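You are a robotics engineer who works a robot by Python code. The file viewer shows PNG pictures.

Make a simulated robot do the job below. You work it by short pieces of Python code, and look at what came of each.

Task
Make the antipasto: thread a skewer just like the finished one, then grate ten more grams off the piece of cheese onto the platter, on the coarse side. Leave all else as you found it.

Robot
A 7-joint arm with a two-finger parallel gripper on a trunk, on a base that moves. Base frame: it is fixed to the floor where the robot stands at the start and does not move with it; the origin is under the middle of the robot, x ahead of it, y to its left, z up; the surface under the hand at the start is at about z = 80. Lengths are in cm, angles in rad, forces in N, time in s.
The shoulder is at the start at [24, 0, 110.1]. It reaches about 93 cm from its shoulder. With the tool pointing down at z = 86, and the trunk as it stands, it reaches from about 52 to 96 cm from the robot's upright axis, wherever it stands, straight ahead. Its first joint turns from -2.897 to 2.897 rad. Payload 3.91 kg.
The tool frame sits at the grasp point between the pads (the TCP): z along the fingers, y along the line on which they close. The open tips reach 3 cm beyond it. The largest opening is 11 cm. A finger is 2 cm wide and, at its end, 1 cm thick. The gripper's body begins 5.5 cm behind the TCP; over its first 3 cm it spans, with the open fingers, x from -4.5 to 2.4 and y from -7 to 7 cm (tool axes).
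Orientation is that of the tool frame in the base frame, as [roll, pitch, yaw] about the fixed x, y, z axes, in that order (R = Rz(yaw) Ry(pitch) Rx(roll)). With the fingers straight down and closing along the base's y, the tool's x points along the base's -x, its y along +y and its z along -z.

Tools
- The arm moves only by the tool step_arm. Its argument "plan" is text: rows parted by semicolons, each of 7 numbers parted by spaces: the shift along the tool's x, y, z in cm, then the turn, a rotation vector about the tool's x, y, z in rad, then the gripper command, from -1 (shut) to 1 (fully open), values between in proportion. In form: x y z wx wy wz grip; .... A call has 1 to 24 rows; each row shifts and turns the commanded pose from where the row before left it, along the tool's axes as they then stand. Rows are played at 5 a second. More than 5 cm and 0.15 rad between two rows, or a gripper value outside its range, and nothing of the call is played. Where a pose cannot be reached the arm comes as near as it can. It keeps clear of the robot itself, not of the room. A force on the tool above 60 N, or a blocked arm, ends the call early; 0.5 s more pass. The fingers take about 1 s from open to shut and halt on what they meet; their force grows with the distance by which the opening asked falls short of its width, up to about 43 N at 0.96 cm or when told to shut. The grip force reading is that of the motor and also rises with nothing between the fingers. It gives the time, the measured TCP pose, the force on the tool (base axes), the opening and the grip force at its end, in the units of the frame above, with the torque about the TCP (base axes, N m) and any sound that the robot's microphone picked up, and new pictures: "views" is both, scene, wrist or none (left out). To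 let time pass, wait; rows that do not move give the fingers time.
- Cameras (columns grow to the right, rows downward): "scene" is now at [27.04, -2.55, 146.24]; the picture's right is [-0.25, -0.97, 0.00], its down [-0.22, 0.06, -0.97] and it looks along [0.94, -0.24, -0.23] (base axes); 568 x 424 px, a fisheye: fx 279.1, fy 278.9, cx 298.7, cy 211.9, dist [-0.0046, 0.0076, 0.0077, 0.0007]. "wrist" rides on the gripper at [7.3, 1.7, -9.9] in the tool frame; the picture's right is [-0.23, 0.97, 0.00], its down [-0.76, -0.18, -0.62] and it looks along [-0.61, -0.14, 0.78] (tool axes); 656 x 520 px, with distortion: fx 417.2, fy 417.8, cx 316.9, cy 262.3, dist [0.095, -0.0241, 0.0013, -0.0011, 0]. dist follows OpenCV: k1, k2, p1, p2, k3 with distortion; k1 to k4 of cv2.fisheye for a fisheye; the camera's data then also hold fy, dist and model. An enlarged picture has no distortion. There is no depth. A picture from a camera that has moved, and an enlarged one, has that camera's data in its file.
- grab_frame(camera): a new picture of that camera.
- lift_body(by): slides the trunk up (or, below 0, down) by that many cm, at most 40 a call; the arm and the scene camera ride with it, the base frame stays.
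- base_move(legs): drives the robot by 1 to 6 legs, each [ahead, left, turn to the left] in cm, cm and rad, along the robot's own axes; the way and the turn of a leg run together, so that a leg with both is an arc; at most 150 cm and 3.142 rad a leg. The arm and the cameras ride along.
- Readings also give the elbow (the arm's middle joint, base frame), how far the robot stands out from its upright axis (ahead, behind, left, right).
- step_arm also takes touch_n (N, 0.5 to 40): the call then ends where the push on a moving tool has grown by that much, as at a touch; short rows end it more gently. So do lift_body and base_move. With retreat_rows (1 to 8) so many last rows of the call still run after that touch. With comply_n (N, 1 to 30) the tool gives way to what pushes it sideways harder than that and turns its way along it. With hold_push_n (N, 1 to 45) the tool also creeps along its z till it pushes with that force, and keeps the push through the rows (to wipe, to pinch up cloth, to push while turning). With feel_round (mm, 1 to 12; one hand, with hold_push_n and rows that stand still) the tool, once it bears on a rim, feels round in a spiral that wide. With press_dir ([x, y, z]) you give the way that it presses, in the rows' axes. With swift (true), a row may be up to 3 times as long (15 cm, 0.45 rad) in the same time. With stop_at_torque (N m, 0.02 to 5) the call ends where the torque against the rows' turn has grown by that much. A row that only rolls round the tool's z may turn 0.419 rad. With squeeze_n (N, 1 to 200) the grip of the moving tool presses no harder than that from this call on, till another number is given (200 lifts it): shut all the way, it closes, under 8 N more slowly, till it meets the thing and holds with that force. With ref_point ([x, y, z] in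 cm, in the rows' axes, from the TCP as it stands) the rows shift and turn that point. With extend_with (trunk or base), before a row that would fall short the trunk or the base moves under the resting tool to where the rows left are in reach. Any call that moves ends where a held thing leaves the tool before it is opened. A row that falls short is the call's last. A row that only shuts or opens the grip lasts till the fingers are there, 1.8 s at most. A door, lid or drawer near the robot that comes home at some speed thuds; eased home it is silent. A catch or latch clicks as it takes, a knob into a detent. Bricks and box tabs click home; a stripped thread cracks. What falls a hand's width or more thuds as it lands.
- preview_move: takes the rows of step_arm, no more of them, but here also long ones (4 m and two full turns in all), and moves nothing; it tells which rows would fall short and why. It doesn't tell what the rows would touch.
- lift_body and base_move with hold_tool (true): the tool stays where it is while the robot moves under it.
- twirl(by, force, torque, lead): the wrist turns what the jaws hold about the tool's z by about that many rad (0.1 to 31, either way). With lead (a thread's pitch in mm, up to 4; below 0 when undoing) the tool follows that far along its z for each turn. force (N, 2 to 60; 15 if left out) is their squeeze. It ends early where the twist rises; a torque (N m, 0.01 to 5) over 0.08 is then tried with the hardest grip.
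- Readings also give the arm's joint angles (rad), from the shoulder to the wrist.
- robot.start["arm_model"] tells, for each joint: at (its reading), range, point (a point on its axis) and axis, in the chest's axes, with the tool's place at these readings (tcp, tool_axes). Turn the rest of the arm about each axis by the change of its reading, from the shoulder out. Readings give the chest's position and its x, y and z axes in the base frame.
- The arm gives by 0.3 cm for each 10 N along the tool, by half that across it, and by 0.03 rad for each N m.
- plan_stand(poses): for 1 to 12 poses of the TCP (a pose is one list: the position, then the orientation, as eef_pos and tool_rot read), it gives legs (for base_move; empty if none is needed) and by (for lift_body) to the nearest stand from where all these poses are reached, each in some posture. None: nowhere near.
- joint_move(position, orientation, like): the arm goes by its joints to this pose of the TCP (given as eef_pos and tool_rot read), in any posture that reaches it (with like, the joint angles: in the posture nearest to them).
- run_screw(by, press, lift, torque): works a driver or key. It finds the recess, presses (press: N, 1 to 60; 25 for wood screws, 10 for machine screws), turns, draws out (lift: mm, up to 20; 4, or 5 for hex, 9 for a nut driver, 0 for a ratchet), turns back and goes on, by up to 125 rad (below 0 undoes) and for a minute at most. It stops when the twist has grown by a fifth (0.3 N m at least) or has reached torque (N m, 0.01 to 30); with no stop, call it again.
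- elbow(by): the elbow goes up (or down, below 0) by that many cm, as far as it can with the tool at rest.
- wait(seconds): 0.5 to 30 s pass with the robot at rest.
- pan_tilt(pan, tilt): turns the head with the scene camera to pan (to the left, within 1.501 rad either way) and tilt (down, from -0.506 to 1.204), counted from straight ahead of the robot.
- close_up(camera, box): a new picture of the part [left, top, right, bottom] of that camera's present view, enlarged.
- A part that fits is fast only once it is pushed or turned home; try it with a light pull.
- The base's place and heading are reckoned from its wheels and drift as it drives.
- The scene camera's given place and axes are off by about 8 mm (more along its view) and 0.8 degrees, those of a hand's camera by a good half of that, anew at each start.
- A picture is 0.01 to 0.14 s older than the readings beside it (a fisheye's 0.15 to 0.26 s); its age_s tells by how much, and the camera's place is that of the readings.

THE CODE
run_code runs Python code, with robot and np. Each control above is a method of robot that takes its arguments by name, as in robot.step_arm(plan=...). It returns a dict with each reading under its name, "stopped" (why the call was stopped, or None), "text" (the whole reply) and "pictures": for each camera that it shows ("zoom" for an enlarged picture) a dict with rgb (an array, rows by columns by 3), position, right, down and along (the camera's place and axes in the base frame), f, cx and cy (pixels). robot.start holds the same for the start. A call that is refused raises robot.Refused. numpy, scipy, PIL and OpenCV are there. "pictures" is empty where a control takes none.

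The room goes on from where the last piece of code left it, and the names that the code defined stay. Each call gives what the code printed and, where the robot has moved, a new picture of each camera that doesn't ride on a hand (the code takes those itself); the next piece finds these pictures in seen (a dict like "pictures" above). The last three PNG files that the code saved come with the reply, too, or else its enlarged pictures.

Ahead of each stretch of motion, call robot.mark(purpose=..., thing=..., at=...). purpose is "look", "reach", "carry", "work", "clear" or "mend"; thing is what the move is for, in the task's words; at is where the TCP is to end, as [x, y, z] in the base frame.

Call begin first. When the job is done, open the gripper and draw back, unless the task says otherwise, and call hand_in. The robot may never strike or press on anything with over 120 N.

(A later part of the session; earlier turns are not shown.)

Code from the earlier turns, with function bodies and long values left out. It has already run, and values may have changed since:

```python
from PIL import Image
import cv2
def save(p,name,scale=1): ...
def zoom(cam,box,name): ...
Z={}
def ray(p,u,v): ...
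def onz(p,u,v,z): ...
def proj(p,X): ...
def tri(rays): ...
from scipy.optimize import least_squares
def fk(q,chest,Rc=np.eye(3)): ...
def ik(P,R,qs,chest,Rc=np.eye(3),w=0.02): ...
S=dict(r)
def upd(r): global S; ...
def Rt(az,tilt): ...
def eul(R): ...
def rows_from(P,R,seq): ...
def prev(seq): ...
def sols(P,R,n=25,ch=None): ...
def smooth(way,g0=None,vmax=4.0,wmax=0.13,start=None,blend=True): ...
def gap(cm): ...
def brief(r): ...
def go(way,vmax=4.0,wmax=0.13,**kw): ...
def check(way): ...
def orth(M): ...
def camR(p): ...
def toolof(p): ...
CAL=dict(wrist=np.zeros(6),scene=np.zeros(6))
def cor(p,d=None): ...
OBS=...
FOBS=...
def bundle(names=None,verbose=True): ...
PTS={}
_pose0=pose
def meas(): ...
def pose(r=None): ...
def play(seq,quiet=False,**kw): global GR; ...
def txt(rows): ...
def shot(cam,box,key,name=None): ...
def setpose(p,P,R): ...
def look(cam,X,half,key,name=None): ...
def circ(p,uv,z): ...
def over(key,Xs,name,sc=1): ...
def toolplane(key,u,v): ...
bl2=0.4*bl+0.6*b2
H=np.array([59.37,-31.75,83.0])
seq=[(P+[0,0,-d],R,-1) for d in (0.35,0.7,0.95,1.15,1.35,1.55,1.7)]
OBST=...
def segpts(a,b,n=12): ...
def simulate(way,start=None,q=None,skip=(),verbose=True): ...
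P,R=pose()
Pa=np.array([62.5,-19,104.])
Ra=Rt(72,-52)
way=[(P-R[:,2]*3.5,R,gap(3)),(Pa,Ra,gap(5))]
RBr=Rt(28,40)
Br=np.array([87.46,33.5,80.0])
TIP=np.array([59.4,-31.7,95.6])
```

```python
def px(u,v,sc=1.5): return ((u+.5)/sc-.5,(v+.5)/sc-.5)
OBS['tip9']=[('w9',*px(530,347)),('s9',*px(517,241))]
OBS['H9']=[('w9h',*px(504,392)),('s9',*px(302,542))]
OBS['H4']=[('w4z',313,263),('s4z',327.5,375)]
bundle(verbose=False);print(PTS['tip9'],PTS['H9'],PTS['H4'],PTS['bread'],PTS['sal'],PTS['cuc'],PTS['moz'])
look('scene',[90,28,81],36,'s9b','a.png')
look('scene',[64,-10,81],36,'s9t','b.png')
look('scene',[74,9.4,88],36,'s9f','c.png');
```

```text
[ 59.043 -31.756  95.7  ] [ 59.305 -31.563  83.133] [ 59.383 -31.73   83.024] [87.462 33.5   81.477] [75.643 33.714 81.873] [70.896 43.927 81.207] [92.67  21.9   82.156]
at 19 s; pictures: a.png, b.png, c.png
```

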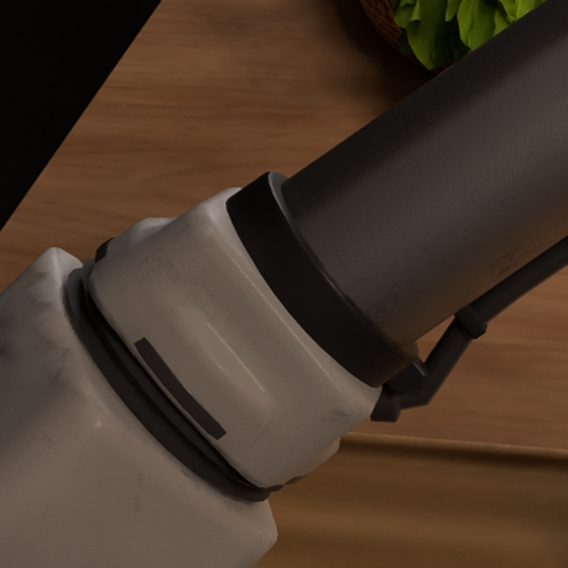

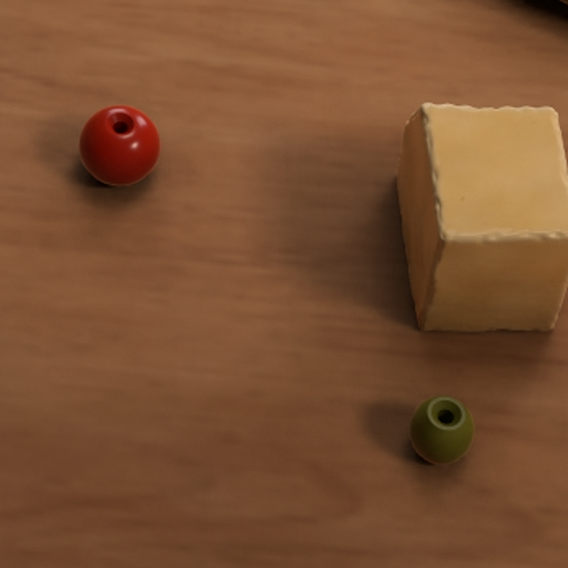

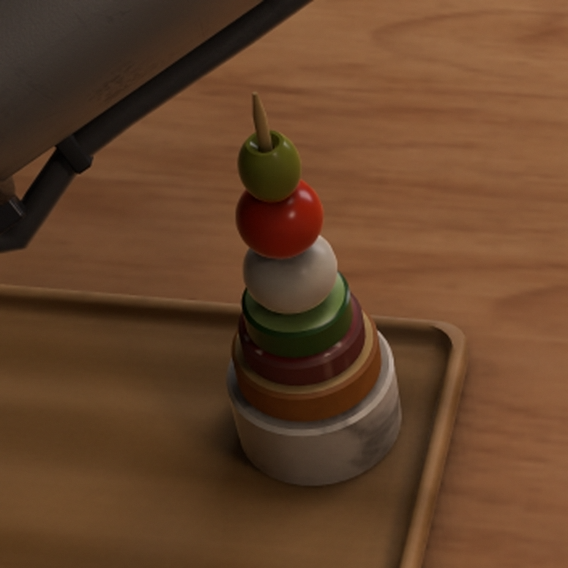

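```python
c=cor('w_r');print('bread',circ(c,[(258,396),(340,382),(298,360),(295,420),(325,408),(270,372)],81.45))
def heightat(key,u,v,C,rad):
    o,d=ray(cor(key),u,v);a=d[:2]@d[:2];b=2*d[:2]@(o[:2]-C[:2]);cc=(o[:2]-C[:2])@(o[:2]-C[:2])-rad**2
    t=(-b-np.sqrt(max(0,b*b-4*a*cc)))/(2*a);return o+t*d
rb=circ(c,[(258,396),(340,382),(298,360),(295,420),(325,408),(270,372)],81.45)[0][2]
print(heightat('w1l',30,369,PTS['bread'],rb+0.1),heightat('w1l',20,408,PTS['bread'],rb+0.1))
CORN=np.array([0.965,0,2.955])
def grasp_pose(C,zc,az,tilt=40,ahead=0.1):
    R=Rt(az,tilt);h=np.array([np.cos(np.radians(az)),np.sin(np.radians(az)),0])
    return np.array([C[0],C[1],zc])-ahead*h-R@CORN,R
Pg,Rg=grasp_pose(PTS['bread'],80.35,20)
way=[([69,8,106],Rt(48,-3),gap(7)),([77,24,101],Rt(28,28),gap(7.5)),(Pg+[-2.5,-1,6],Rg,gap(7.5))]
simulate(way+[(Pg,Rg,gap(7))]);prev(way+[(Pg,Rg,gap(7))])
robot.mark(purpose="reach",thing="bread slice",at=list(Pg))
r=go(way)
look('wrist',PTS['bread'],90,'w10');over('w10',[PTS['bread']],'a.png',1.5)
shot('wrist',None,'w10f','b.png');
```

```text
bread (array([87.447, 33.419,  2.425]), np.float64(0.032392123657267735))
[85.709 31.683 80.198] [85.757 31.638 81.407]
rows 19 err 0.0 elbow [ 38.07   32.391 102.09 ] min z 102.1 q [-1.26   1.349  1.612  1.45   2.22   0.931  2.432] 
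  {'fin': (4.7, 'fing'), 'yel': (2.7, 'cam'), 'table': (3.8, 'cam')}
every row is in reach
t 23.4 pos [83.87, 32.19, 89.07] rot [3.134, 0.694, -2.799] F [-0.7, -0.6, 0.5] T [-0.01, 0.0, 0.0] gap 7.37 0.0 stop None
  q [-1.33, 1.487, 1.623, 1.6, 2.126, 0.981, 2.367] elbow [36.13, 34.1, 107.12] chest [13.98, 0.07, 110.16]
  > joints allow a turn about the tool's z of: [1.047, -6.109]
  meas-cmd [ 0.04   0.1   -0.208] [ 0.004  0.006 -0.002]
at 23 s; pictures: scene, a.png, b.png
```

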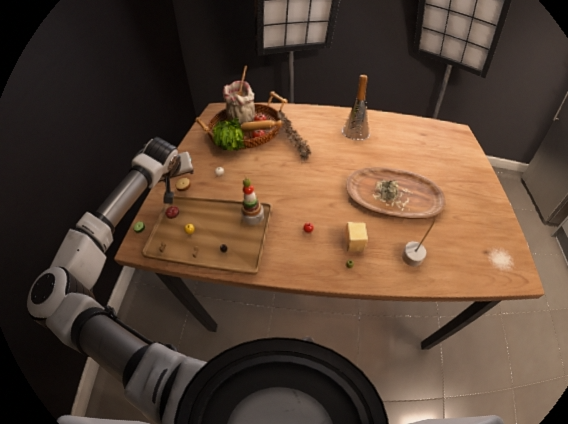

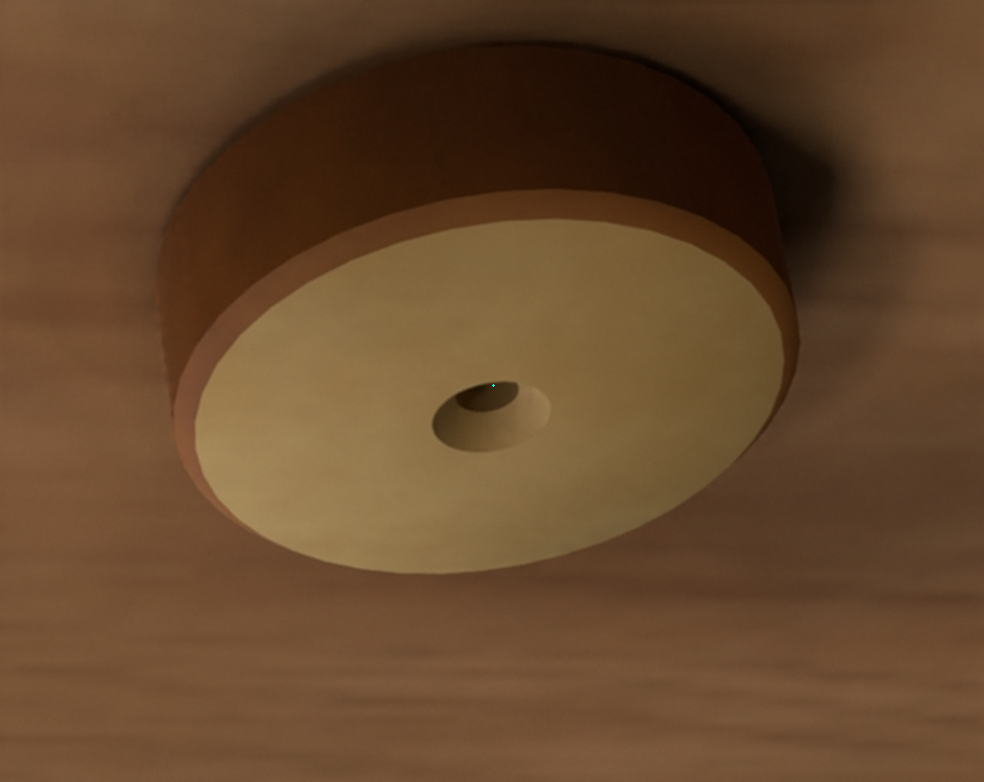

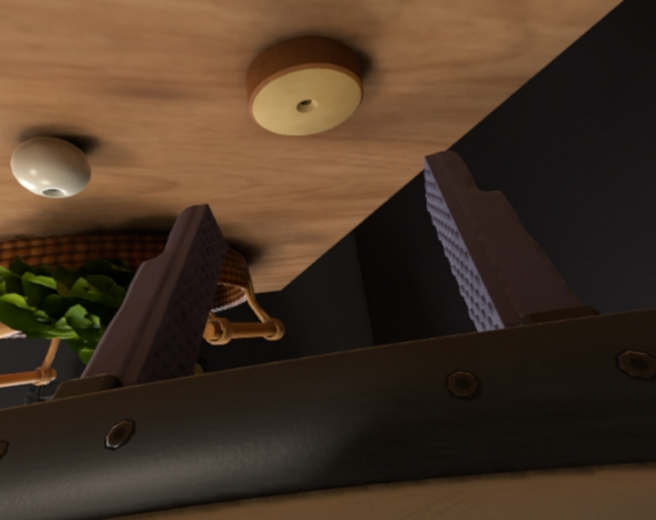

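```python
look('scene',[90,28,81],36,'s10','a.png')
look('wrist',PTS['moz'],70,'w10m','b.png')
print(Z['w10']['tcp'][0],pose()[0],_pose0()[0],fk(np.array(S['joint angles']),np.array(S['chest position']))[0])
```

```text
[83.804 32.135 89.095] [83.778 32.069 89.234] [83.87 32.19 89.07] [83.827 32.244 89.137]
at 23 s; pictures: a.png, b.png
```

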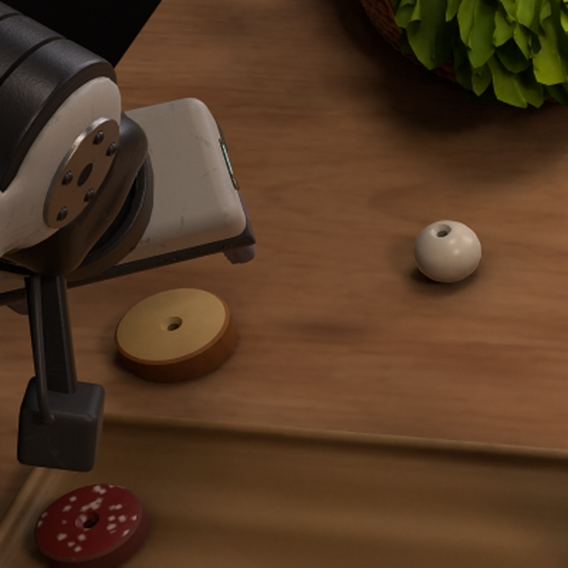

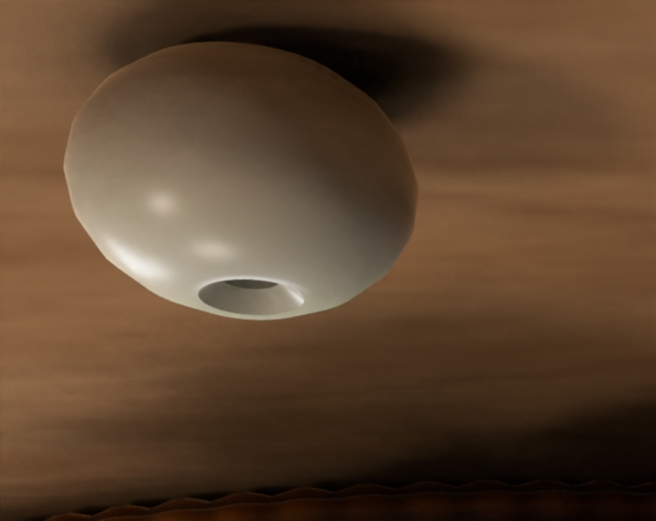

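```python
OBS['bread']+=[('w10',*px(491.5,416.5)),('s10',174,323.5)]
OBS['moz']+=[('w10m',252,297),('s10',442.5,231)]
bundle()
c=cor('w10');top=[px(*a) for a in [(195,430),(783,360),(550,219),(430,574),(300,290),(680,493),(260,528),(720,256)]]
for z in (81.3,81.4,81.5,81.6):print(z,circ(c,top,z)[0],circ(cor('w_r'),[(258,396),(340,382),(298,360),(295,420),(325,408),(270,372)],z)[0])
rb=circ(c,[px(*a) for a in [(174,420),(799,345),(540,189),(300,255),(720,225)]],PTS['bread'][2]-.15)[0];print(rb)
print(heightat('w10',*px(500,44),rb,rb[2]),heightat('w10',*px(510,190),rb,rb[2]))
```

```text
cost 28.68904785198986 116
[-0.07  -0.185  0.008] [-0.26   0.093  0.114]
[0.505 0.222 1.525] [-0.922 -0.499 -0.686] [0.972 2.892]
[-0.1 -0.5 -0.  -0.   0.1 -0.1 -0.  -0.4  0.  -0.1 -0.  -0.  -0.1 -0.2 -1.6  1.2  0.7 -1.2 -1.4  1.6  0.5  0.2  0.2 -0.7 -0.6  0.5  0.3 -0.9  1.1
  0.8 -1.  -0.8 -0.5  0.7  0.7 -0.4  0.3  0.2  0.2 -0.4  0.1  0.2  0.2 -0.3  0.1 -0.1 -0.   0.1  0.   0.   0.  -0.1  0.  -0.  -0.1  0.2 -0.   0.1
  0.1  0.3  0.4 -0.6 -0.1  0.3  0.4  0.4 -0.3 -1.8  0.1  0.2  0.5  1.3 -0.  -0.  -0.   0.   0.1  0.1  0.4 -0.1 -0.1 -0.1 -0.4  0.3 -0.7  0.8 -1.
  0.2  0.2 -0.8  0.5 -0.7 -2.5  1.   1.3 -0.7  1.9  0.5  0.   0.1  0.6 -0.5 -0.2 -0.5  0.  -0.6  0.2  0.3  0.7  0.3  2.2 -1.3 -0.7 -1.  -0.6 -2.2]
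cuc [70.904 43.94  81.321]
sal [75.714 33.752 81.944]
bread [87.576 33.508 81.629]
yel [69.054 26.546 83.314]
moz [92.523 21.999 82.606]
skB [63.912 36.039 82.122]
skT [61.627 21.059 82.446]
finT [73.81   9.587 96.455]
tom [69.216 -5.081 82.495]
blk [62.975 16.172 82.928]
b1 [64.786 33.681 82.282]
b2 [63.363 23.787 82.276]
tip9 [ 59.156 -31.254  96.281]
H9 [ 59.404 -31.089  83.902]
H4 [ 59.411 -31.111  83.814]
81.3 [88.167 33.598  2.359] [87.801 33.532  2.451]
81.4 [88.014 33.56   2.336] [87.706 33.508  2.444]
81.5 [87.86  33.523  2.314] [87.611 33.484  2.438]
81.6 [87.707 33.485  2.292] [87.515 33.459  2.431]
[87.726 33.503  2.455]
[85.274 33.388 80.317] [85.281 33.283 81.472]
at 23 s; pictures: none, as the robot has not moved
```

```python
def grp(k):
    p=Z[k];return (p['cam'],)+tuple(np.round(p['tcp'][0]/3+0.013).astype(int))
def bundle(names=None,verbose=True):
    names=names or list(OBS)
    X0=np.array([tri([ray(cor(k),u,v) for k,u,v in OBS[n]])[0] for n in names])
    keys=sorted({k for n in names for k,_,_ in OBS[n]}|{'hand'});G=[];gi={}
    for k in keys:
        for i,k2 in enumerate(G):
            if Z[k2]['cam']==Z[k]['cam'] and np.linalg.norm(Z[k2]['tcp'][0]-Z[k]['tcp'][0])<0.2: gi[k]=i;break
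        else: gi[k]=len(G);G.append(k)
    sg=np.array([[.08]*3+[.002]*3 if Z[k]['cam']=='wrist' else [.03]*3+([.004,.002,.002] if gi[k]==gi['hand'] else [.0007]*3) for k in G]);ng=len(G)
    def f(x):
        D=dict(wrist=x[:6],scene=x[6:12]);hw,tz=x[12:14];E=x[14:14+6*ng].reshape(-1,6);X=x[14+6*ng:].reshape(-1,3);res=[]
        C={k:cor(k,D[Z[k]['cam']]+E[gi[k]]) for k in keys}
        for n,Xi in zip(names,X):
            for k,u,v in OBS[n]:
                p=C[k];dep=(Xi-p['position'])@p['along'];sig=0.04 if p['cam']=='wrist' else 0.08
                res+=list((proj(p,Xi)-[u,v])/p['f']*dep/sig)
        for k,sx,sy,g,u,v in FOBS:
            p=cor(k,D['wrist']) if k!='hand' else C[k];P,R=Z[k]['tcp']
            Xi=P+R@np.array([sx*hw,sy*g/2,tz]);dep=(Xi-p['position'])@p['along'];sig=0.04 if p['cam']=='wrist' else 0.2
            res+=list((proj(p,Xi)-[u,v])/p['f']*dep/sig)
        return np.r_[res,x[:3]/0.35,x[3:6]/0.007,x[6:9]/0.8,x[9:12]/0.012,(hw-1)/0.05,(tz-3)/0.05,(E/sg).ravel()]
    s=least_squares(f,np.r_[CAL['wrist'],CAL['scene'],1,3,np.zeros(6*ng),X0.ravel()],max_nfev=8)
    CAL['wrist']=s.x[:6];CAL['scene']=s.x[6:12]
    PTS.update(zip(names,s.x[14+6*ng:].reshape(-1,3)))
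    if verbose:
        print('cost',s.cost,len(s.fun));print(s.x[:3],np.degrees(s.x[3:6]));print(s.x[6:9],np.degrees(s.x[9:12]),s.x[12:14])
        for k,e in zip(G,s.x[14:14+6*ng].reshape(-1,6)/sg):print(k,e)
        for n in names:print(n,PTS[n])
bundle()
def blob(key,seed,tol=25,ch=None):
    im=cv2.GaussianBlur(Z[key]['rgb'].astype(np.float32),(0,0),0.7)
    m=(ch(im)).astype(np.uint8);n,l=cv2.connectedComponents(m);m=(l==l[seed[1],seed[0]]).astype(np.uint8)
    cs,_=cv2.findContours(m,cv2.RETR_EXTERNAL,cv2.CHAIN_APPROX_NONE);return max(cs,key=len)[:,0].astype(float)
f=lambda im:(im[...,1]/(im[...,0]+1)>0.70)
for k,sd in (('w_r',(315,395)),('w10',(400,280)),('s10',(195,315))):
    print(Z[k]['rgb'][sd[1],sd[0]]);b=blob(k,sd,ch=f);print(k,len(b),circ(cor(k),b[::max(1,len(b)//60)],PTS['bread'][2]))
```

```text
cost 15.547406320624214 182
[-0.036 -0.202  0.088] [-0.173 -0.049  0.202]
[0.717 0.54  1.244] [-0.898 -0.569 -0.535] [0.97  2.951]
ch [ 0.129 -0.084  0.169  0.698  0.611  0.473]
s10 [-0.175  0.127 -0.089 -0.221 -0.414 -0.168]
s4z [ 0.041 -0.029 -0.013  0.04   0.071 -0.029]
s9 [ 0.039  0.012 -0.008 -0.017  0.08  -0.014]
w10 [ 0.099 -0.833 -0.586  0.461 -0.135  0.217]
w1l [-0.281 -0.09  -1.282  0.154 -0.514 -0.131]
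w2 [-0.5   -0.155  0.161  0.125 -0.277 -0.002]
w3 [-0.198  0.431  0.114 -0.103 -0.036 -0.041]
w4z [ 0.081  0.108  0.026 -0.081  0.059  0.008]
w9 [ 0.005  0.107 -0.03  -0.138  0.039  0.005]
w_l [ 0.74   0.357 -0.305 -0.479  0.708  0.131]
cuc [71.072 44.077 81.126]
sal [75.903 33.832 81.739]
bread [87.876 33.579 81.354]
yel [69.188 26.612 83.117]
moz [92.671 21.97  82.404]
skB [64.002 36.14  81.98 ]
skT [61.752 21.108 82.086]
finT [74.072  9.474 96.161]
tom [69.373 -5.306 82.081]
blk [63.112 16.168 82.559]
b1 [64.875 33.769 82.144]
b2 [63.411 23.848 82.174]
tip9 [ 59.075 -31.711  95.735]
H9 [ 59.363 -31.51   83.156]
H4 [ 59.414 -31.641  83.101]
[135 107  67]
w_r 197 (array([87.724, 33.447,  2.353]), np.float64(0.05346511435880963))
[127 100  58]
w10 916 (array([88.086, 33.58 ,  2.356]), np.float64(0.0167110117672582))
[138 105  64]
s10 253 (array([88.027, 33.633,  2.285]), np.float64(0.041619323936136876))
at 23 s; pictures: none, as the robot has not moved
```

```python
Pg,Rg=grasp_pose([87.97,33.52],80.42,20)
r=play(smooth([(Pg,Rg,gap(6.6))],vmax=2.2)+[(Pg,Rg,gap(6.6))])
look('wrist',PTS['bread'],130,'w11','a.png')
r=play([(Pg,Rg,-1),(Pg,Rg,-1)],squeeze_n=9)
look('wrist',PTS['bread'],130,'w12','b.png');
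```

```text
t 24.8 pos [86.81, 33.07, 82.98] rot [3.135, 0.691, -2.8] F [0.2, -1.4, 0.2] T [-0.04, 0.02, 0.04] gap 6.56 0.1 stop None
  q [-1.237, 1.412, 1.682, 1.424, 2.168, 0.878, 2.402] elbow [38.9, 32.42, 104.06] chest [13.98, 0.07, 110.16]
  > joints allow a turn about the tool's z of: [1.047, -6.109]
  meas-cmd [-0.054 -0.044 -0.291] [ 0.002  0.007 -0.004]
t 26.6 pos [86.8, 33.08, 82.99] rot [3.135, 0.695, -2.802] F [-0.2, 0.6, -0.2] T [0.0, 0.0, -0.01] gap 4.92 10.2 stop None
  q [-1.239, 1.412, 1.681, 1.426, 2.168, 0.878, 2.402] elbow [38.9, 32.42, 104.06] chest [13.98, 0.07, 110.16]
  > mean force: [-0.09, -0.1, -0.1]
  > joints allow a turn about the tool's z of: [1.047, -6.109]
  meas-cmd [-0.064 -0.033 -0.28 ] [ 0.003  0.005 -0.005]
at 27 s; pictures: scene, a.png, b.png
```

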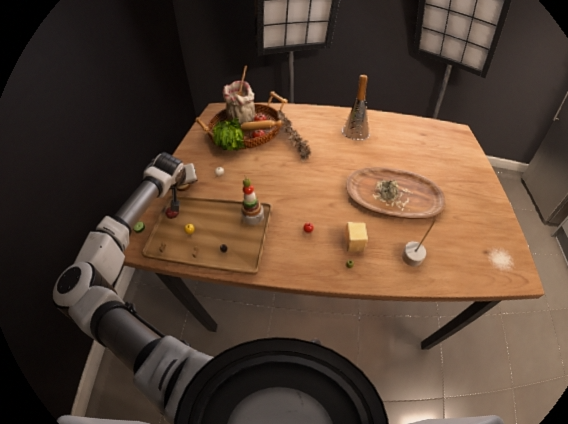

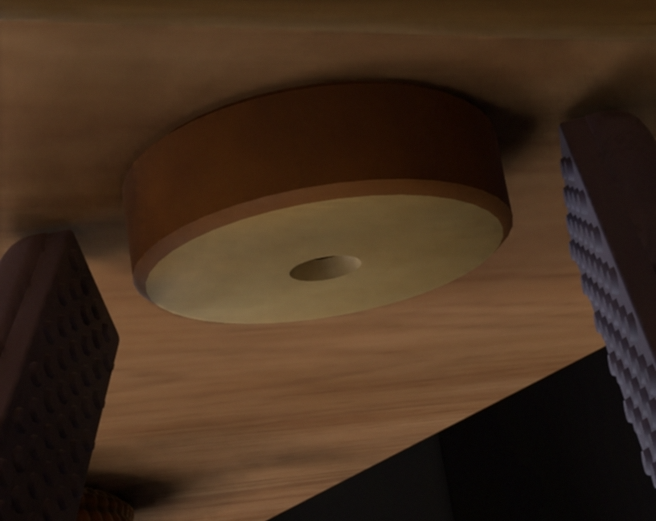

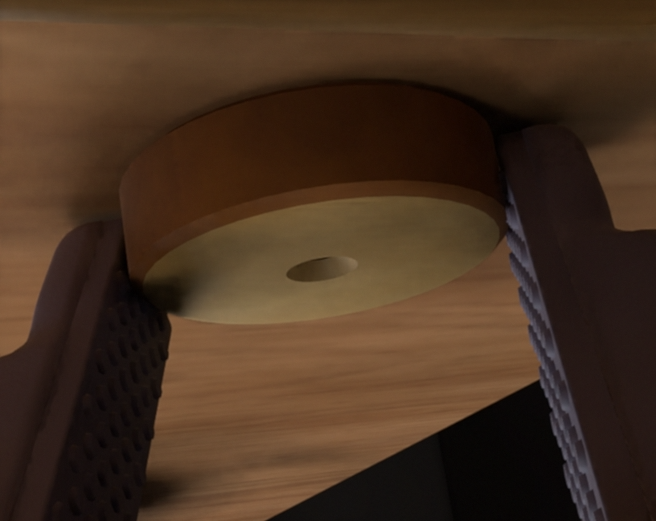

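```python
def inhand(key,uv,rad,z0):
    c=cor(key);x,e=circ(c,uv,z0);X=np.r_[x[:2],z0];X=c['position']+(X-c['position'])*rad/x[2]
    P,R=Z[key]['tcp'];return R.T@(X-P),X,e
b=blob('w11',(400,230),ch=f);print(inhand('w11',b[::10],2.345,81.35))
print(inhand('w12',[(499,232),(400,196),(300,207),(200,244),(146,283),(250,324),(400,299),(470,265)],2.345,81.35))
P,R=Z['w12']['tcp'];print(R.T@(onz(cor('w12'),322,269,81.35)-P), toolplane('w12',322,269))
RT=Rt(-70,40)
hole=inhand('w11',b[::10],2.345,81.35)[0];hole[1]=0
TIP=np.array([59.07,-31.73,95.72]);H=np.array([59.35,-31.55,83.1])
P,R=pose()
Pt=TIP+[0,0,1.35+1.0]-RT@hole
way=[(P+[-0.5,0,5],R,-1),([77,22,104],Rt(5,40),-1),([67,-5,105],Rt(-35,40),-1),(Pt+[0,3,1.5],RT,-1),(Pt,RT,-1)]
for az in (-55,-70,-90,-112):
    R2=Rt(az,40);P2=TIP+[0,0,2.35]-R2@hole
    w=way[:3]+[(P2,R2,-1),(P2-[0,0,13.5],R2,-1)];simulate(w);prev(w)
```

```text
(array([ 6.858, -0.584, -9.226]), array([76.44 , 28.721, 85.827]), np.float64(7.616500574214797))
(array([-0.168, -0.045,  2.46 ]), array([88.36 , 33.608, 81.335]), np.float64(0.12583217937710378))
[-0.122 -0.047  2.402] [0.081 0.    2.075]
rows 28 err 0.0 elbow [ 59.317   5.372 104.547] min z 104.5 q [-0.245  1.437  1.807  1.918  2.355  0.932  2.155] 
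  {'fin': (5.5, 'fing'), 'yel': (4.3, 'cam'), 'cheese': (7.3, 'cam'), 'sk': (-4.3, 'wrist'), 'hold': (-0.5, 'cam'), 'table': (2.5, 'cam')}
every row is in reach
rows 28 err 0.0 elbow [ 59.15    5.751 103.904] min z 103.9 q [-0.257  1.417  1.792  1.912  2.2    0.817  2.485] 
  {'fin': (5.5, 'fing'), 'yel': (4.3, 'cam'), 'cheese': (7.2, 'cam'), 'sk': (-4.4, 'wrist'), 'hold': (-0.5, 'cam'), 'table': (2.5, 'cam')}
every row is in reach
rows 29 err 0.0 elbow [ 59.317   5.695 104.869] min z 104.9 q [-0.254  1.446  1.809  1.896  1.873  0.695  2.98 ] 
  {'fin': (5.5, 'fing'), 'yel': (4.2, 'cam'), 'cheese': (7.5, 'cam'), 'sk': (-4.4, 'wrist'), 'hold': (-0.5, 'cam'), 'table': (2.5, 'cam')}
every row is in reach
rows 29 err 6.79 elbow [ 55.361  -8.131 126.171] min z 105.1 q [ 0.192  2.11   2.524  1.873  2.49  -0.284  2.064] 
  {'fin': (5.5, 'fing'), 'yel': (4.3, 'cam'), 'cheese': (8.2, 'cam'), 'sk': (-4.5, 'wrist'), 'hold': (-0.5, 'cam'), 'table': (2.5, 'cam')}
would fall short: row 4, 5 (row 4: joint 7 at its end (1 is at the shoulder); short by 13.5 cm and 0.489 rad; another posture of the arm reaches the last pose; with extend_with the robot looks for a place from which the rows are in reach)
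at 27 s; pictures: scene
```

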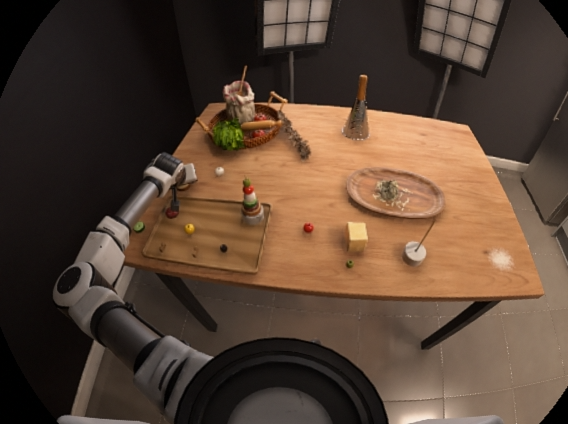

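```python
from scipy.ndimage import map_coordinates,gaussian_filter
def ring(C,rad,th,n=np.array([0,0,1.])):
    a=np.cross([0,1.,0],n);a/=np.linalg.norm(a);b=np.cross(n,a)
    return np.array(C)+rad*(np.outer(np.cos(th),a)+np.outer(np.sin(th),b))
def edges(key,C,rad,win=6,th=None,it=3):
    c=cor(key);im=gaussian_filter(np.log(c['rgb'].astype(float)+8),(0.8,0.8,0));C=np.array(C,float)
    th=np.linspace(0,2*np.pi,90,endpoint=False) if th is None else th
    for i in range(it):
        uv=proj(c,ring(C,rad,th));t=proj(c,ring(C,rad,th+.01))-uv;t/=np.linalg.norm(t,axis=1)[:,None];nn=np.stack([t[:,1],-t[:,0]],1)
        s=np.arange(-win,win+.01,.25);pts=uv[:,None]+s[None,:,None]*nn[:,None]
        val=np.stack([map_coordinates(im[...,k],[pts[...,1],pts[...,0]],order=1,mode='nearest') for k in range(3)],-1)
        g=gaussian_filter(np.linalg.norm(np.gradient(val,axis=1),axis=2),(0,2));E=pts[np.arange(len(th)),g.argmax(1)]
        s_=least_squares(lambda x:((proj(c,ring([x[0],x[1],C[2]],x[2],th))-E)*nn).sum(1),np.r_[C[:2],rad],loss='cauchy',f_scale=0.7)
        C[:2]=s_.x[:2];rad=s_.x[2];win=max(2.5,win*.6)
    return C,rad,np.median(np.abs(s_.fun))
th=np.linspace(0,2*np.pi,60)
for k,uv in (('w10',px(491.5,416.5)),('w11',(326,268)),('w12',(322,269))):
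    C0=onz(cor(k),*uv,81.35);C,rad,e=edges(k,C0,2.35);Ch,rh,eh=edges(k,C0,0.47,win=4);P,R=Z[k]['tcp'];print(k,C,rad,e,Ch,rh,eh,R.T@(C-P))
    if k=='w11': over(k,np.r_[ring(C,rad,th),ring(C-[0,0,.15],rad+.15,th),ring(C-[0,0,1.25],rad+.15,th)],'a.png',1.5)
```

```text
w10 [88.083 33.587 81.35 ] 2.357342925785115 0.24126312863540936 [88.085 33.59  81.35 ] 0.47503668130326576 0.23033703853114568 [ 1.481 -0.131  8.843]
w11 [88.243 33.603 81.35 ] 2.3913348788055684 0.23374421608767476 [88.24  33.607 81.35 ] 0.4834925460470854 0.21419003962572986 [-0.099 -0.001  2.369]
w12 [88.296 33.579 81.35 ] 2.3980679126312396 0.20922858269806616 [88.293 33.579 81.35 ] 0.4835596916990718 0.013610282661250977 [-0.125 -0.051  2.404]
at 27 s; pictures: a.png
```

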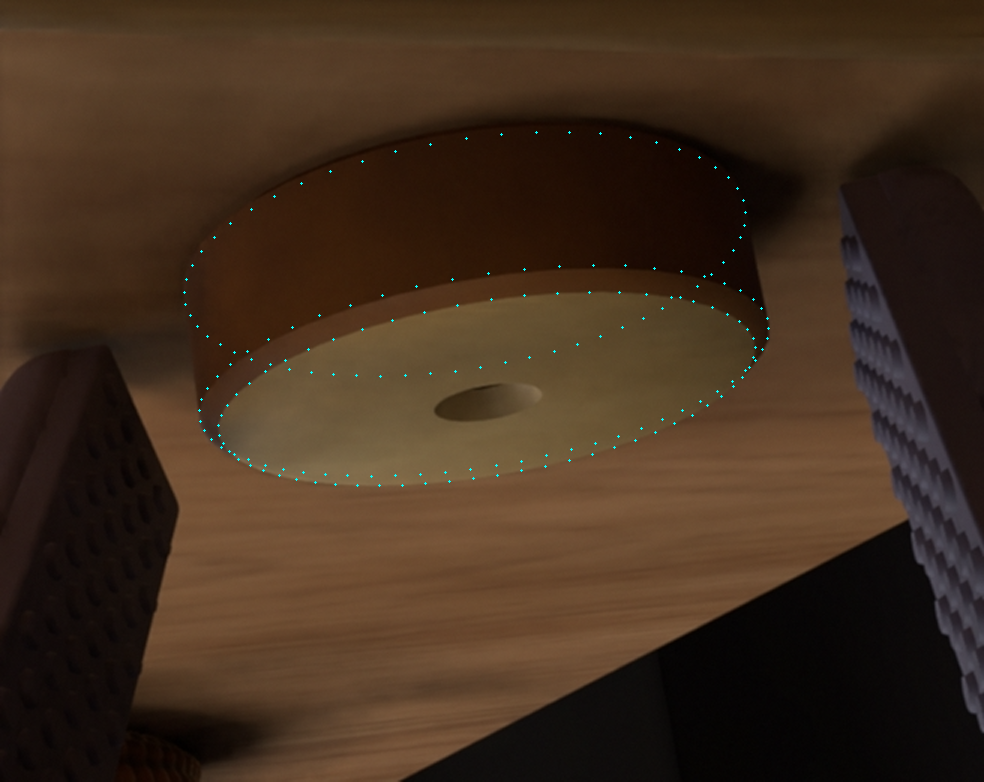

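```python
def shot(cam,box,key,name=None):
    p=robot.close_up(camera=cam,box=[int(round(b)) for b in box])['pictures']['zoom'] if box is not None else robot.grab_frame(camera=cam)['pictures'][cam]
    p=dict(p);P,R=meas()
    p['tcp']=(P,R);p['cam']=cam;p['cmd']=pose()
    if cam=='wrist': setpose(p,P,R)
    Z[key]=p
    if name: save(p,name)
    return p
hole=np.array([0.02,-0.02,2.17]);TH=1.4
RT=Rt(-70,40)
P,R=pose()
Pt=TIP+[0,0,TH+1.6]-RT@hole
way=[(P+[-0.5,0,5],R,-1),([77,22,104],Rt(5,40),-1),([67,-5,105],Rt(-35,40),-1),(Pt+[0.7,3,1.2],RT,-1),(Pt,RT,-1)]
simulate(way+[(Pt-[0,0,14.2],RT,-1)])
robot.mark(purpose="carry",thing="bread slice",at=list(H+[0,0,TH]-RT@hole))
r=play(smooth(way)+[way[-1]])
look('wrist',TIP+[0,0,1],130,'w13');P,R=Z['w13']['tcp'];over('w13',[TIP,P+R@hole,P+R@hole-[0,0,TH],P+R@hole-[0,0,TH+1.6]],'a.png',1.5)
look('scene',H+[0,0,8],40,'s13');over('s13',[TIP,H,P+R@hole],'b.png',1.5)
```

```text
rows 26 err 0.0 elbow [ 55.126  17.91  105.687] min z 105.1 q [-0.617  1.466  1.777  2.292  2.175  0.884  2.514] 
  {'fin': (5.5, 'fing'), 'yel': (4.2, 'cam'), 'cheese': (4.1, 'cam'), 'sk': (-1.0, 'fing'), 'hold': (0.5, 'fing'), 'table': (5.8, 'cam')}
t 31.4 pos [58.86, -30.7, 100.36] rot [-3.141, 0.696, 1.926] F [0.3, 0.2, -0.5] T [-0.05, 0.02, -0.01] gap 4.92 11.0 stop None
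  q [-0.618, 1.696, 1.445, 2.297, 1.752, 0.972, 2.56] elbow [55.11, 17.83, 115.52] chest [14.0, 0.01, 110.22]
  > joints allow a turn about the tool's z of: [0.349, -5.934]
  meas-cmd [ 0.189 -0.294 -0.062] [0.001 0.001 0.005]
at 31 s; pictures: scene, a.png, b.png
```

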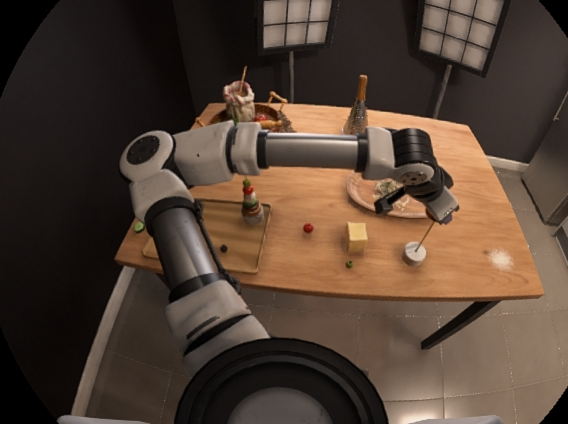

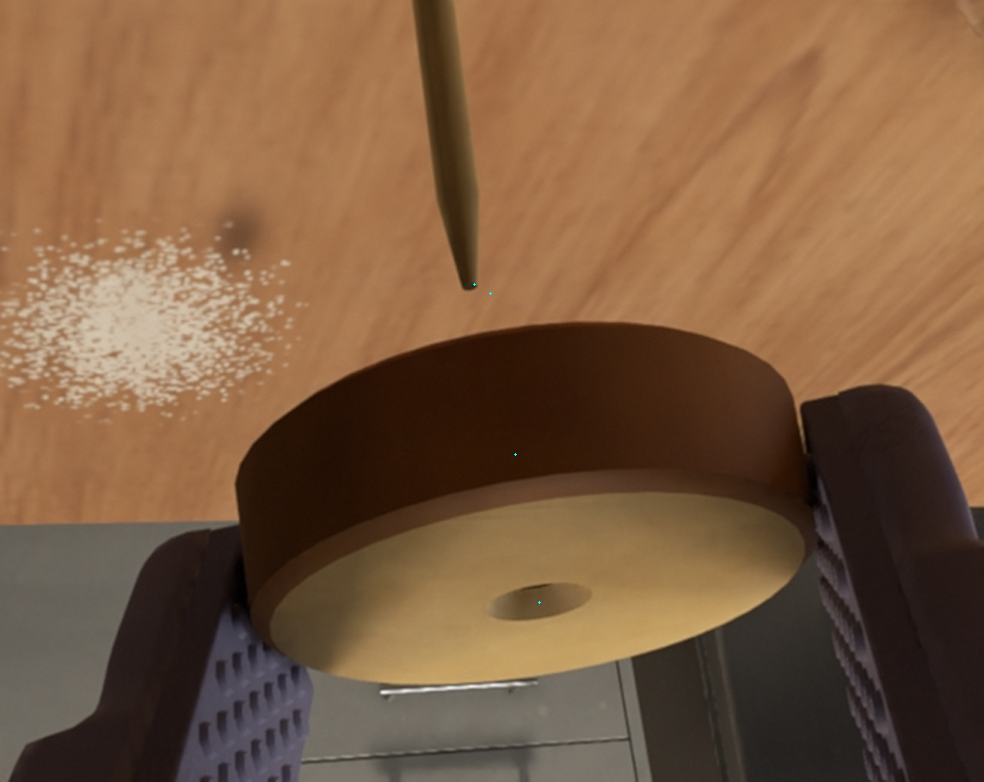

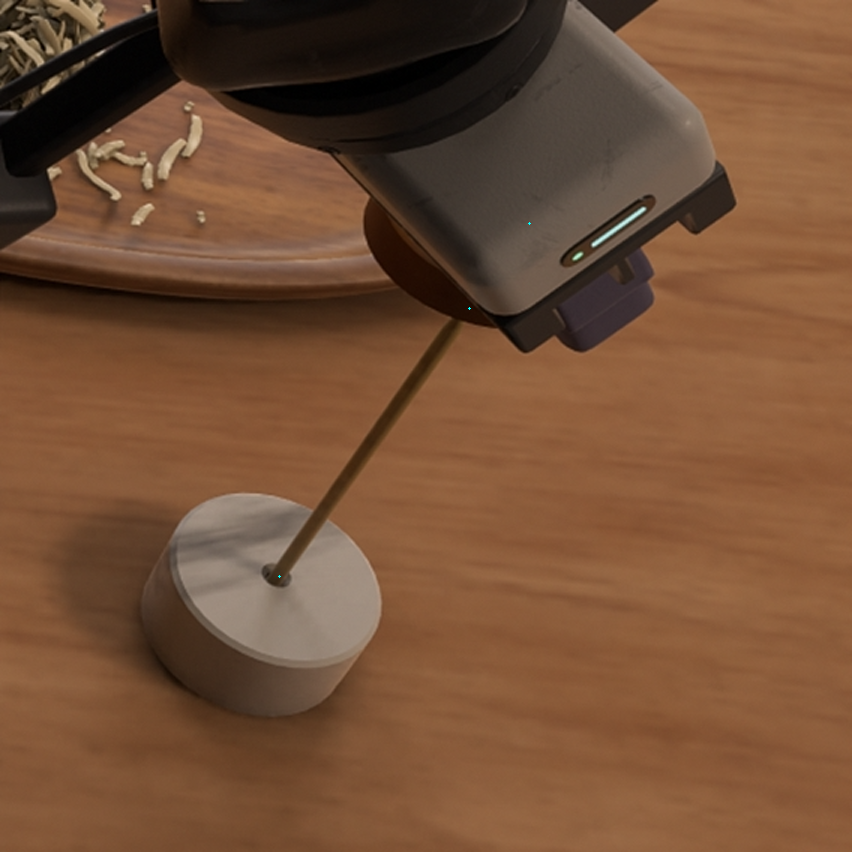

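```python
def tipfix(key,u,v,T):
    o,d=ray(cor(key),u,v);return o+d*((T-o)@d)
T=tipfix('w13',*px(469,287),TIP);P,R=Z['w13']['tcp'];d=T-(P+R@hole-[0,0,TH]);print(T,d)
P,R=pose()
dxy=np.array([d[0],d[1],0])
robot.mark(purpose="work",thing="bread slice onto the skewer",at=list(H+[0,0,TH]-RT@hole))
seq=[(P+dxy+[0,0,z],R,-1) for z in (-0.5,-1.0,-1.4,-1.75,-2.1,-2.45,-2.45)]
r=play(seq,touch_n=3)
look('wrist',TIP,130,'w14');P,R=Z['w14']['tcp'];over('w14',[TIP,P+R@hole,P+R@hole-[0,0,TH]]+segpts(TIP,H),'a.png',1.5)
look('scene',H+[0,0,8],40,'s14');over('s14',[TIP,H,P+R@hole],'b.png',1.5)
```

```text
[ 59.021 -31.75   95.737] [-0.243  0.269 -1.518]
t 33.1 pos [58.49, -30.26, 98.74] rot [-3.141, 0.697, 1.925] F [0.9, -0.2, 1.1] T [-0.05, -0.02, 0.0] gap 4.92 11.1 stop stopped in row 6: the force on the tool changed by as much as was asked; the commanded pose now lies on the row's line, as far along as the tool got
  q [-0.632, 1.676, 1.485, 2.321, 1.805, 0.955, 2.545] elbow [54.94, 18.49, 114.2] chest [13.98, 0.03, 110.22]
  > joints allow a turn about the tool's z of: [0.524, -6.109]
  > stopped in row 6: the force on the tool changed by as much as was asked; the commanded pose now lies on the row's line, as far along as the tool got
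  meas-cmd [0. 0. 0.] [0. 0. 0.]
at 33 s; pictures: scene, a.png, b.png
```

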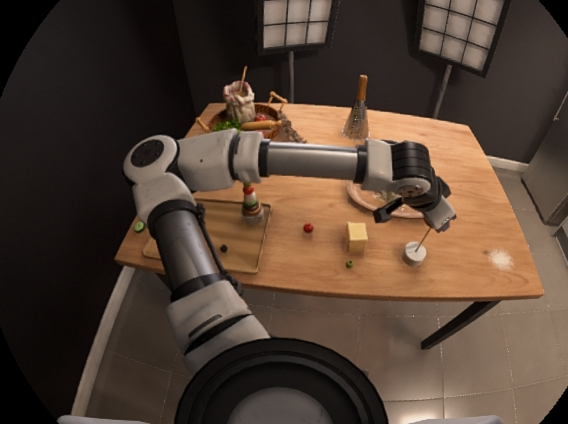

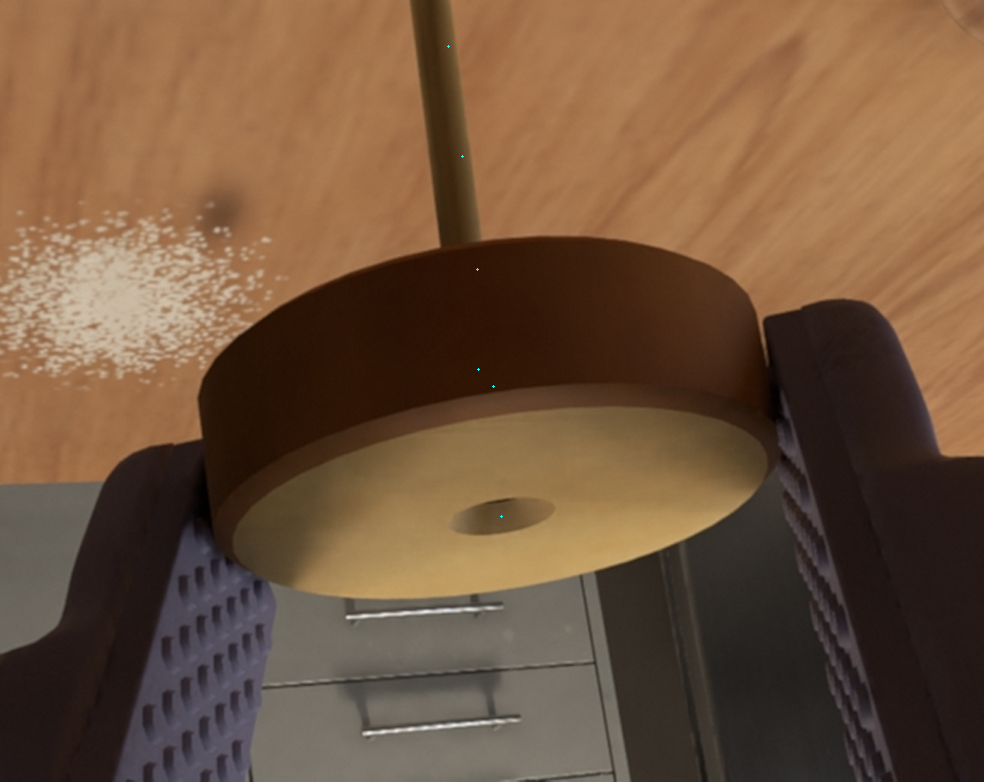

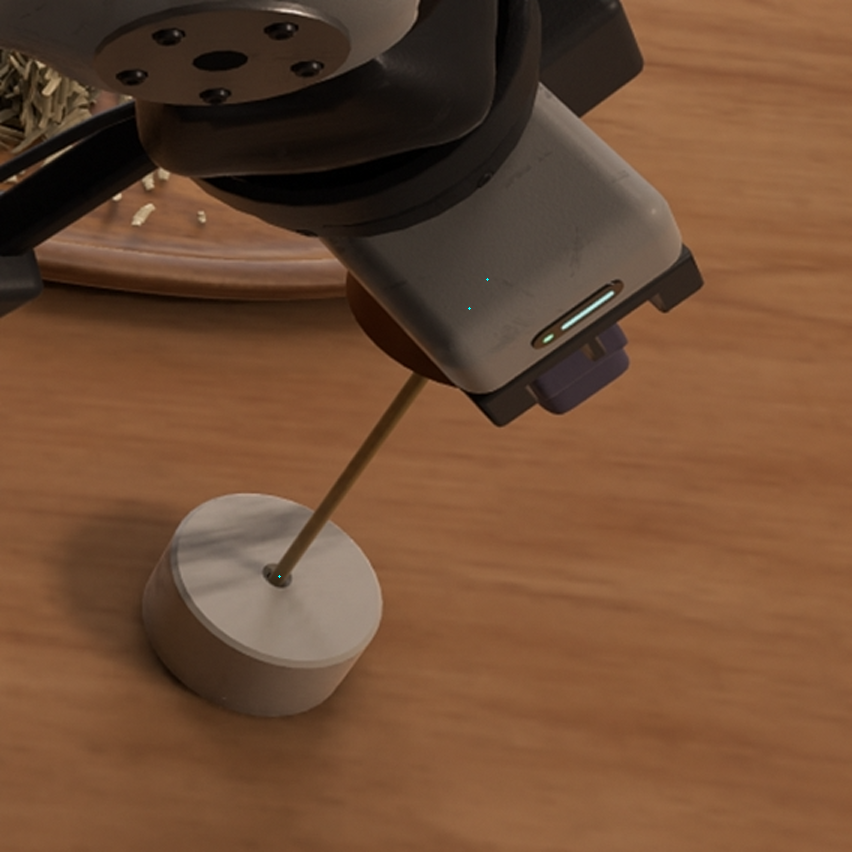

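```python
def rod(key,A,B,win=None,n=40):
    """edges of a rod whose axis runs near pixels A,B; returns plane normal of axis, half angle, two edge normals"""
    c=cor(key);im=gaussian_filter(c['rgb'].astype(float),(0.6,0.6,0));A=np.array(A,float);B=np.array(B,float)
    t=(B-A)/np.linalg.norm(B-A);nn=np.array([t[1],-t[0]]);N=[]
    for sg in(1,-1):
        s=sg*np.arange(win[0],win[1],.1);pts=(A+np.linspace(0,1,n)[:,None]*(B-A))[:,None]+s[None,:,None]*nn
        val=np.stack([map_coordinates(im[...,k],[pts[...,1],pts[...,0]],order=3,mode='nearest') for k in range(3)],-1)
        g=gaussian_filter(np.linalg.norm(np.gradient(val,axis=1),axis=2),(0,3));se=s[g.argmax(1)];tt=np.linspace(0,1,n)
        x=least_squares(lambda x:x[0]+x[1]*tt-se,[np.median(se),0],loss='cauchy',f_scale=.3).x
        N.append([ray(c,*(A+q*(B-A)+(x[0]+x[1]*q)*nn))[1] for q in(0,.5,1)])
    N=np.array(N);mid=N.mean(0);mid/=np.linalg.norm(mid,axis=1)[:,None];pn=np.cross(mid[0],mid[2]);pn/=np.linalg.norm(pn)
    return c['position'],mid,pn,abs((N[0,1]-N[1,1])@pn)
def distline(o,d,A,B):
    X,_=tri([(o,d),(A,(B-A)/np.linalg.norm(B-A))]);return (X-o)@d
for k,A,B,w in (('w9',px(565,470),px(657,770),(12,24)),('w9h',px(389,5),px(432,140),(10,22)),('w13',px(434,5),px(456,180),(9,20)),('w14',px(432,5),px(460,235),(9,20))):
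    o,mid,pn,wd=rod(k,A,B,w);D=distline(o,mid[1],TIP,H);print(k,wd,D,wd*D,o+mid[1]*0.4/wd)
for k in('s13','s14'):
    P,R=Z[k]['tcp'];C=P+R@hole;print(k,C)
    thh=np.radians(np.linspace(70,150,25) if k=='s13' else np.linspace(70,125,25))
    over(k,np.r_[ring(C-[0,0,1.25],2.5,th),ring(C-[0,0,.15],2.5,th),segpts(TIP,H)],'a.png' if k=='s13' else 'b.png',3)
    im=Image.open('a.png' if k=='s13' else 'b.png').crop((500,300,1300,1200));im.save('a.png' if k=='s13' else 'b.png')
```

```text
w9 0.01364257507073878 28.322766768514636 0.38639547185048656 [ 59.033 -32.255  91.873]
w9h 0.0128779232619082 31.16423795826728 0.4013306649424127 [ 59.215 -31.583  89.326]
w13 0.023552448508387478 15.99560945314302 0.37673576800542696 [ 59.232 -32.5    93.207]
w14 0.02380388221086595 15.893068264246473 0.3783167249313748 [ 59.19  -32.473  92.555]
s13 [ 59.265 -32.02   98.656]
s14 [ 58.925 -31.595  97.002]
at 33 s; pictures: a.png, b.png
```

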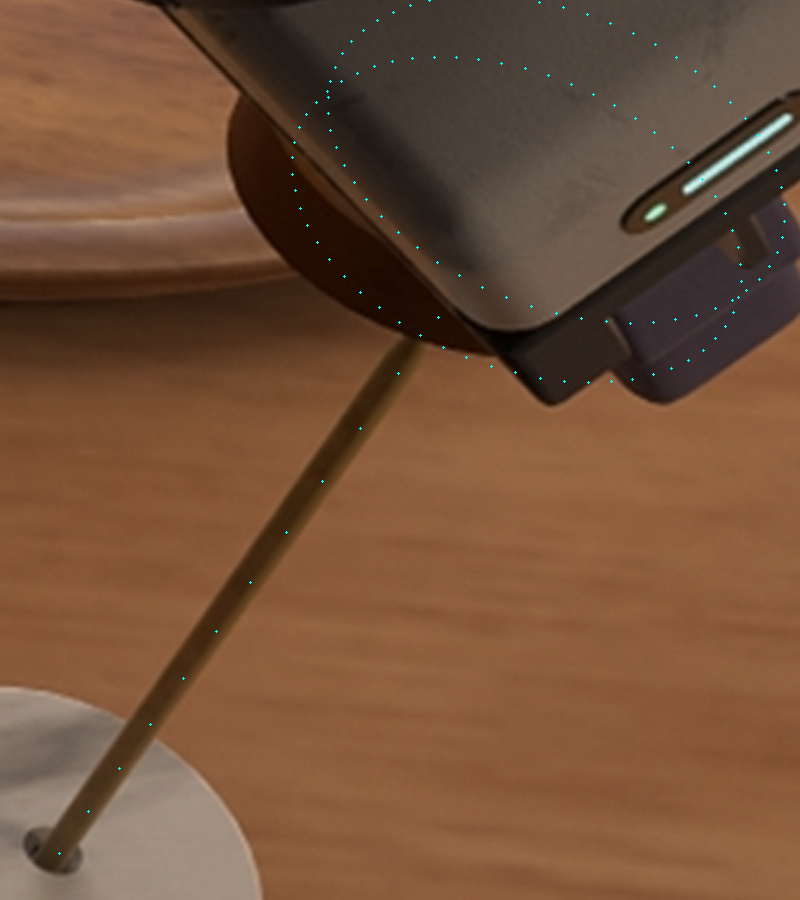

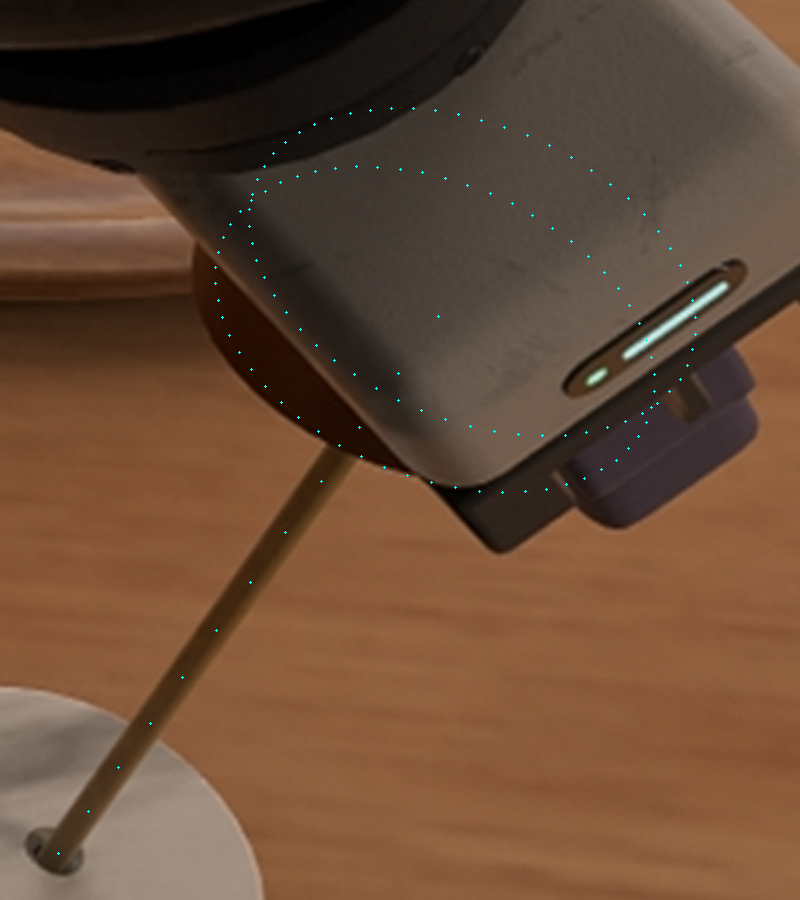

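```python
c=cor('s14');uv=[((u+500+.5)/3-.5,(v+300+.5)/3-.5) for u,v in [(192,280),(200,322),(230,372),(275,414),(325,445),(385,467)]]
X=np.array([onz(c,u,v,95.8)[:2] for u,v in uv]);s=least_squares(lambda x:np.linalg.norm(X-x,axis=1)-2.5,[59,-31.5]);print(s.x,s.fun)
P,R=pose()
dxy=np.array([0.09,-0.38,0])
seq=[(P+dxy*k+[0,0,z],R,-1) for k,z in ((0.3,0.2),(1,0.2),(1,0),(1,-0.3),(1,-0.6),(1,-0.9),(1,-1.3),(1,-1.7),(1,-1.7))]
r=play(seq,touch_n=3.5)
look('wrist',TIP,130,'w15');P,R=Z['w15']['tcp'];over('w15',[TIP,P+R@hole,P+R@hole-[0,0,TH]]+segpts(TIP,H),'a.png',1.5)
C=P+R@hole;print(C)
look('scene',H+[0,0,8],40,'s15');over('s15',np.r_[ring(C-[0,0,1.25],2.5,th),segpts(TIP,H)],'b.png',1.5)
```

```text
[ 59.012 -31.283] [-0.034  0.004  0.025  0.019  0.007 -0.036]
t 35.3 pos [58.52, -30.71, 96.94] rot [-3.139, 0.697, 1.926] F [0.1, 0.3, 0.0] T [0.01, -0.01, -0.01] gap 4.92 10.3 stop None
  q [-0.618, 1.656, 1.531, 2.32, 1.861, 0.941, 2.525] elbow [55.05, 17.81, 113.25] chest [14.0, 0.02, 110.22]
  > joints allow a turn about the tool's z of: [0.698, -6.109]
  meas-cmd [-0.046 -0.032 -0.052] [ 0.001  0.002 -0.   ]
[ 58.966 -32.006  95.247]
at 35 s; pictures: scene, a.png, b.png
```

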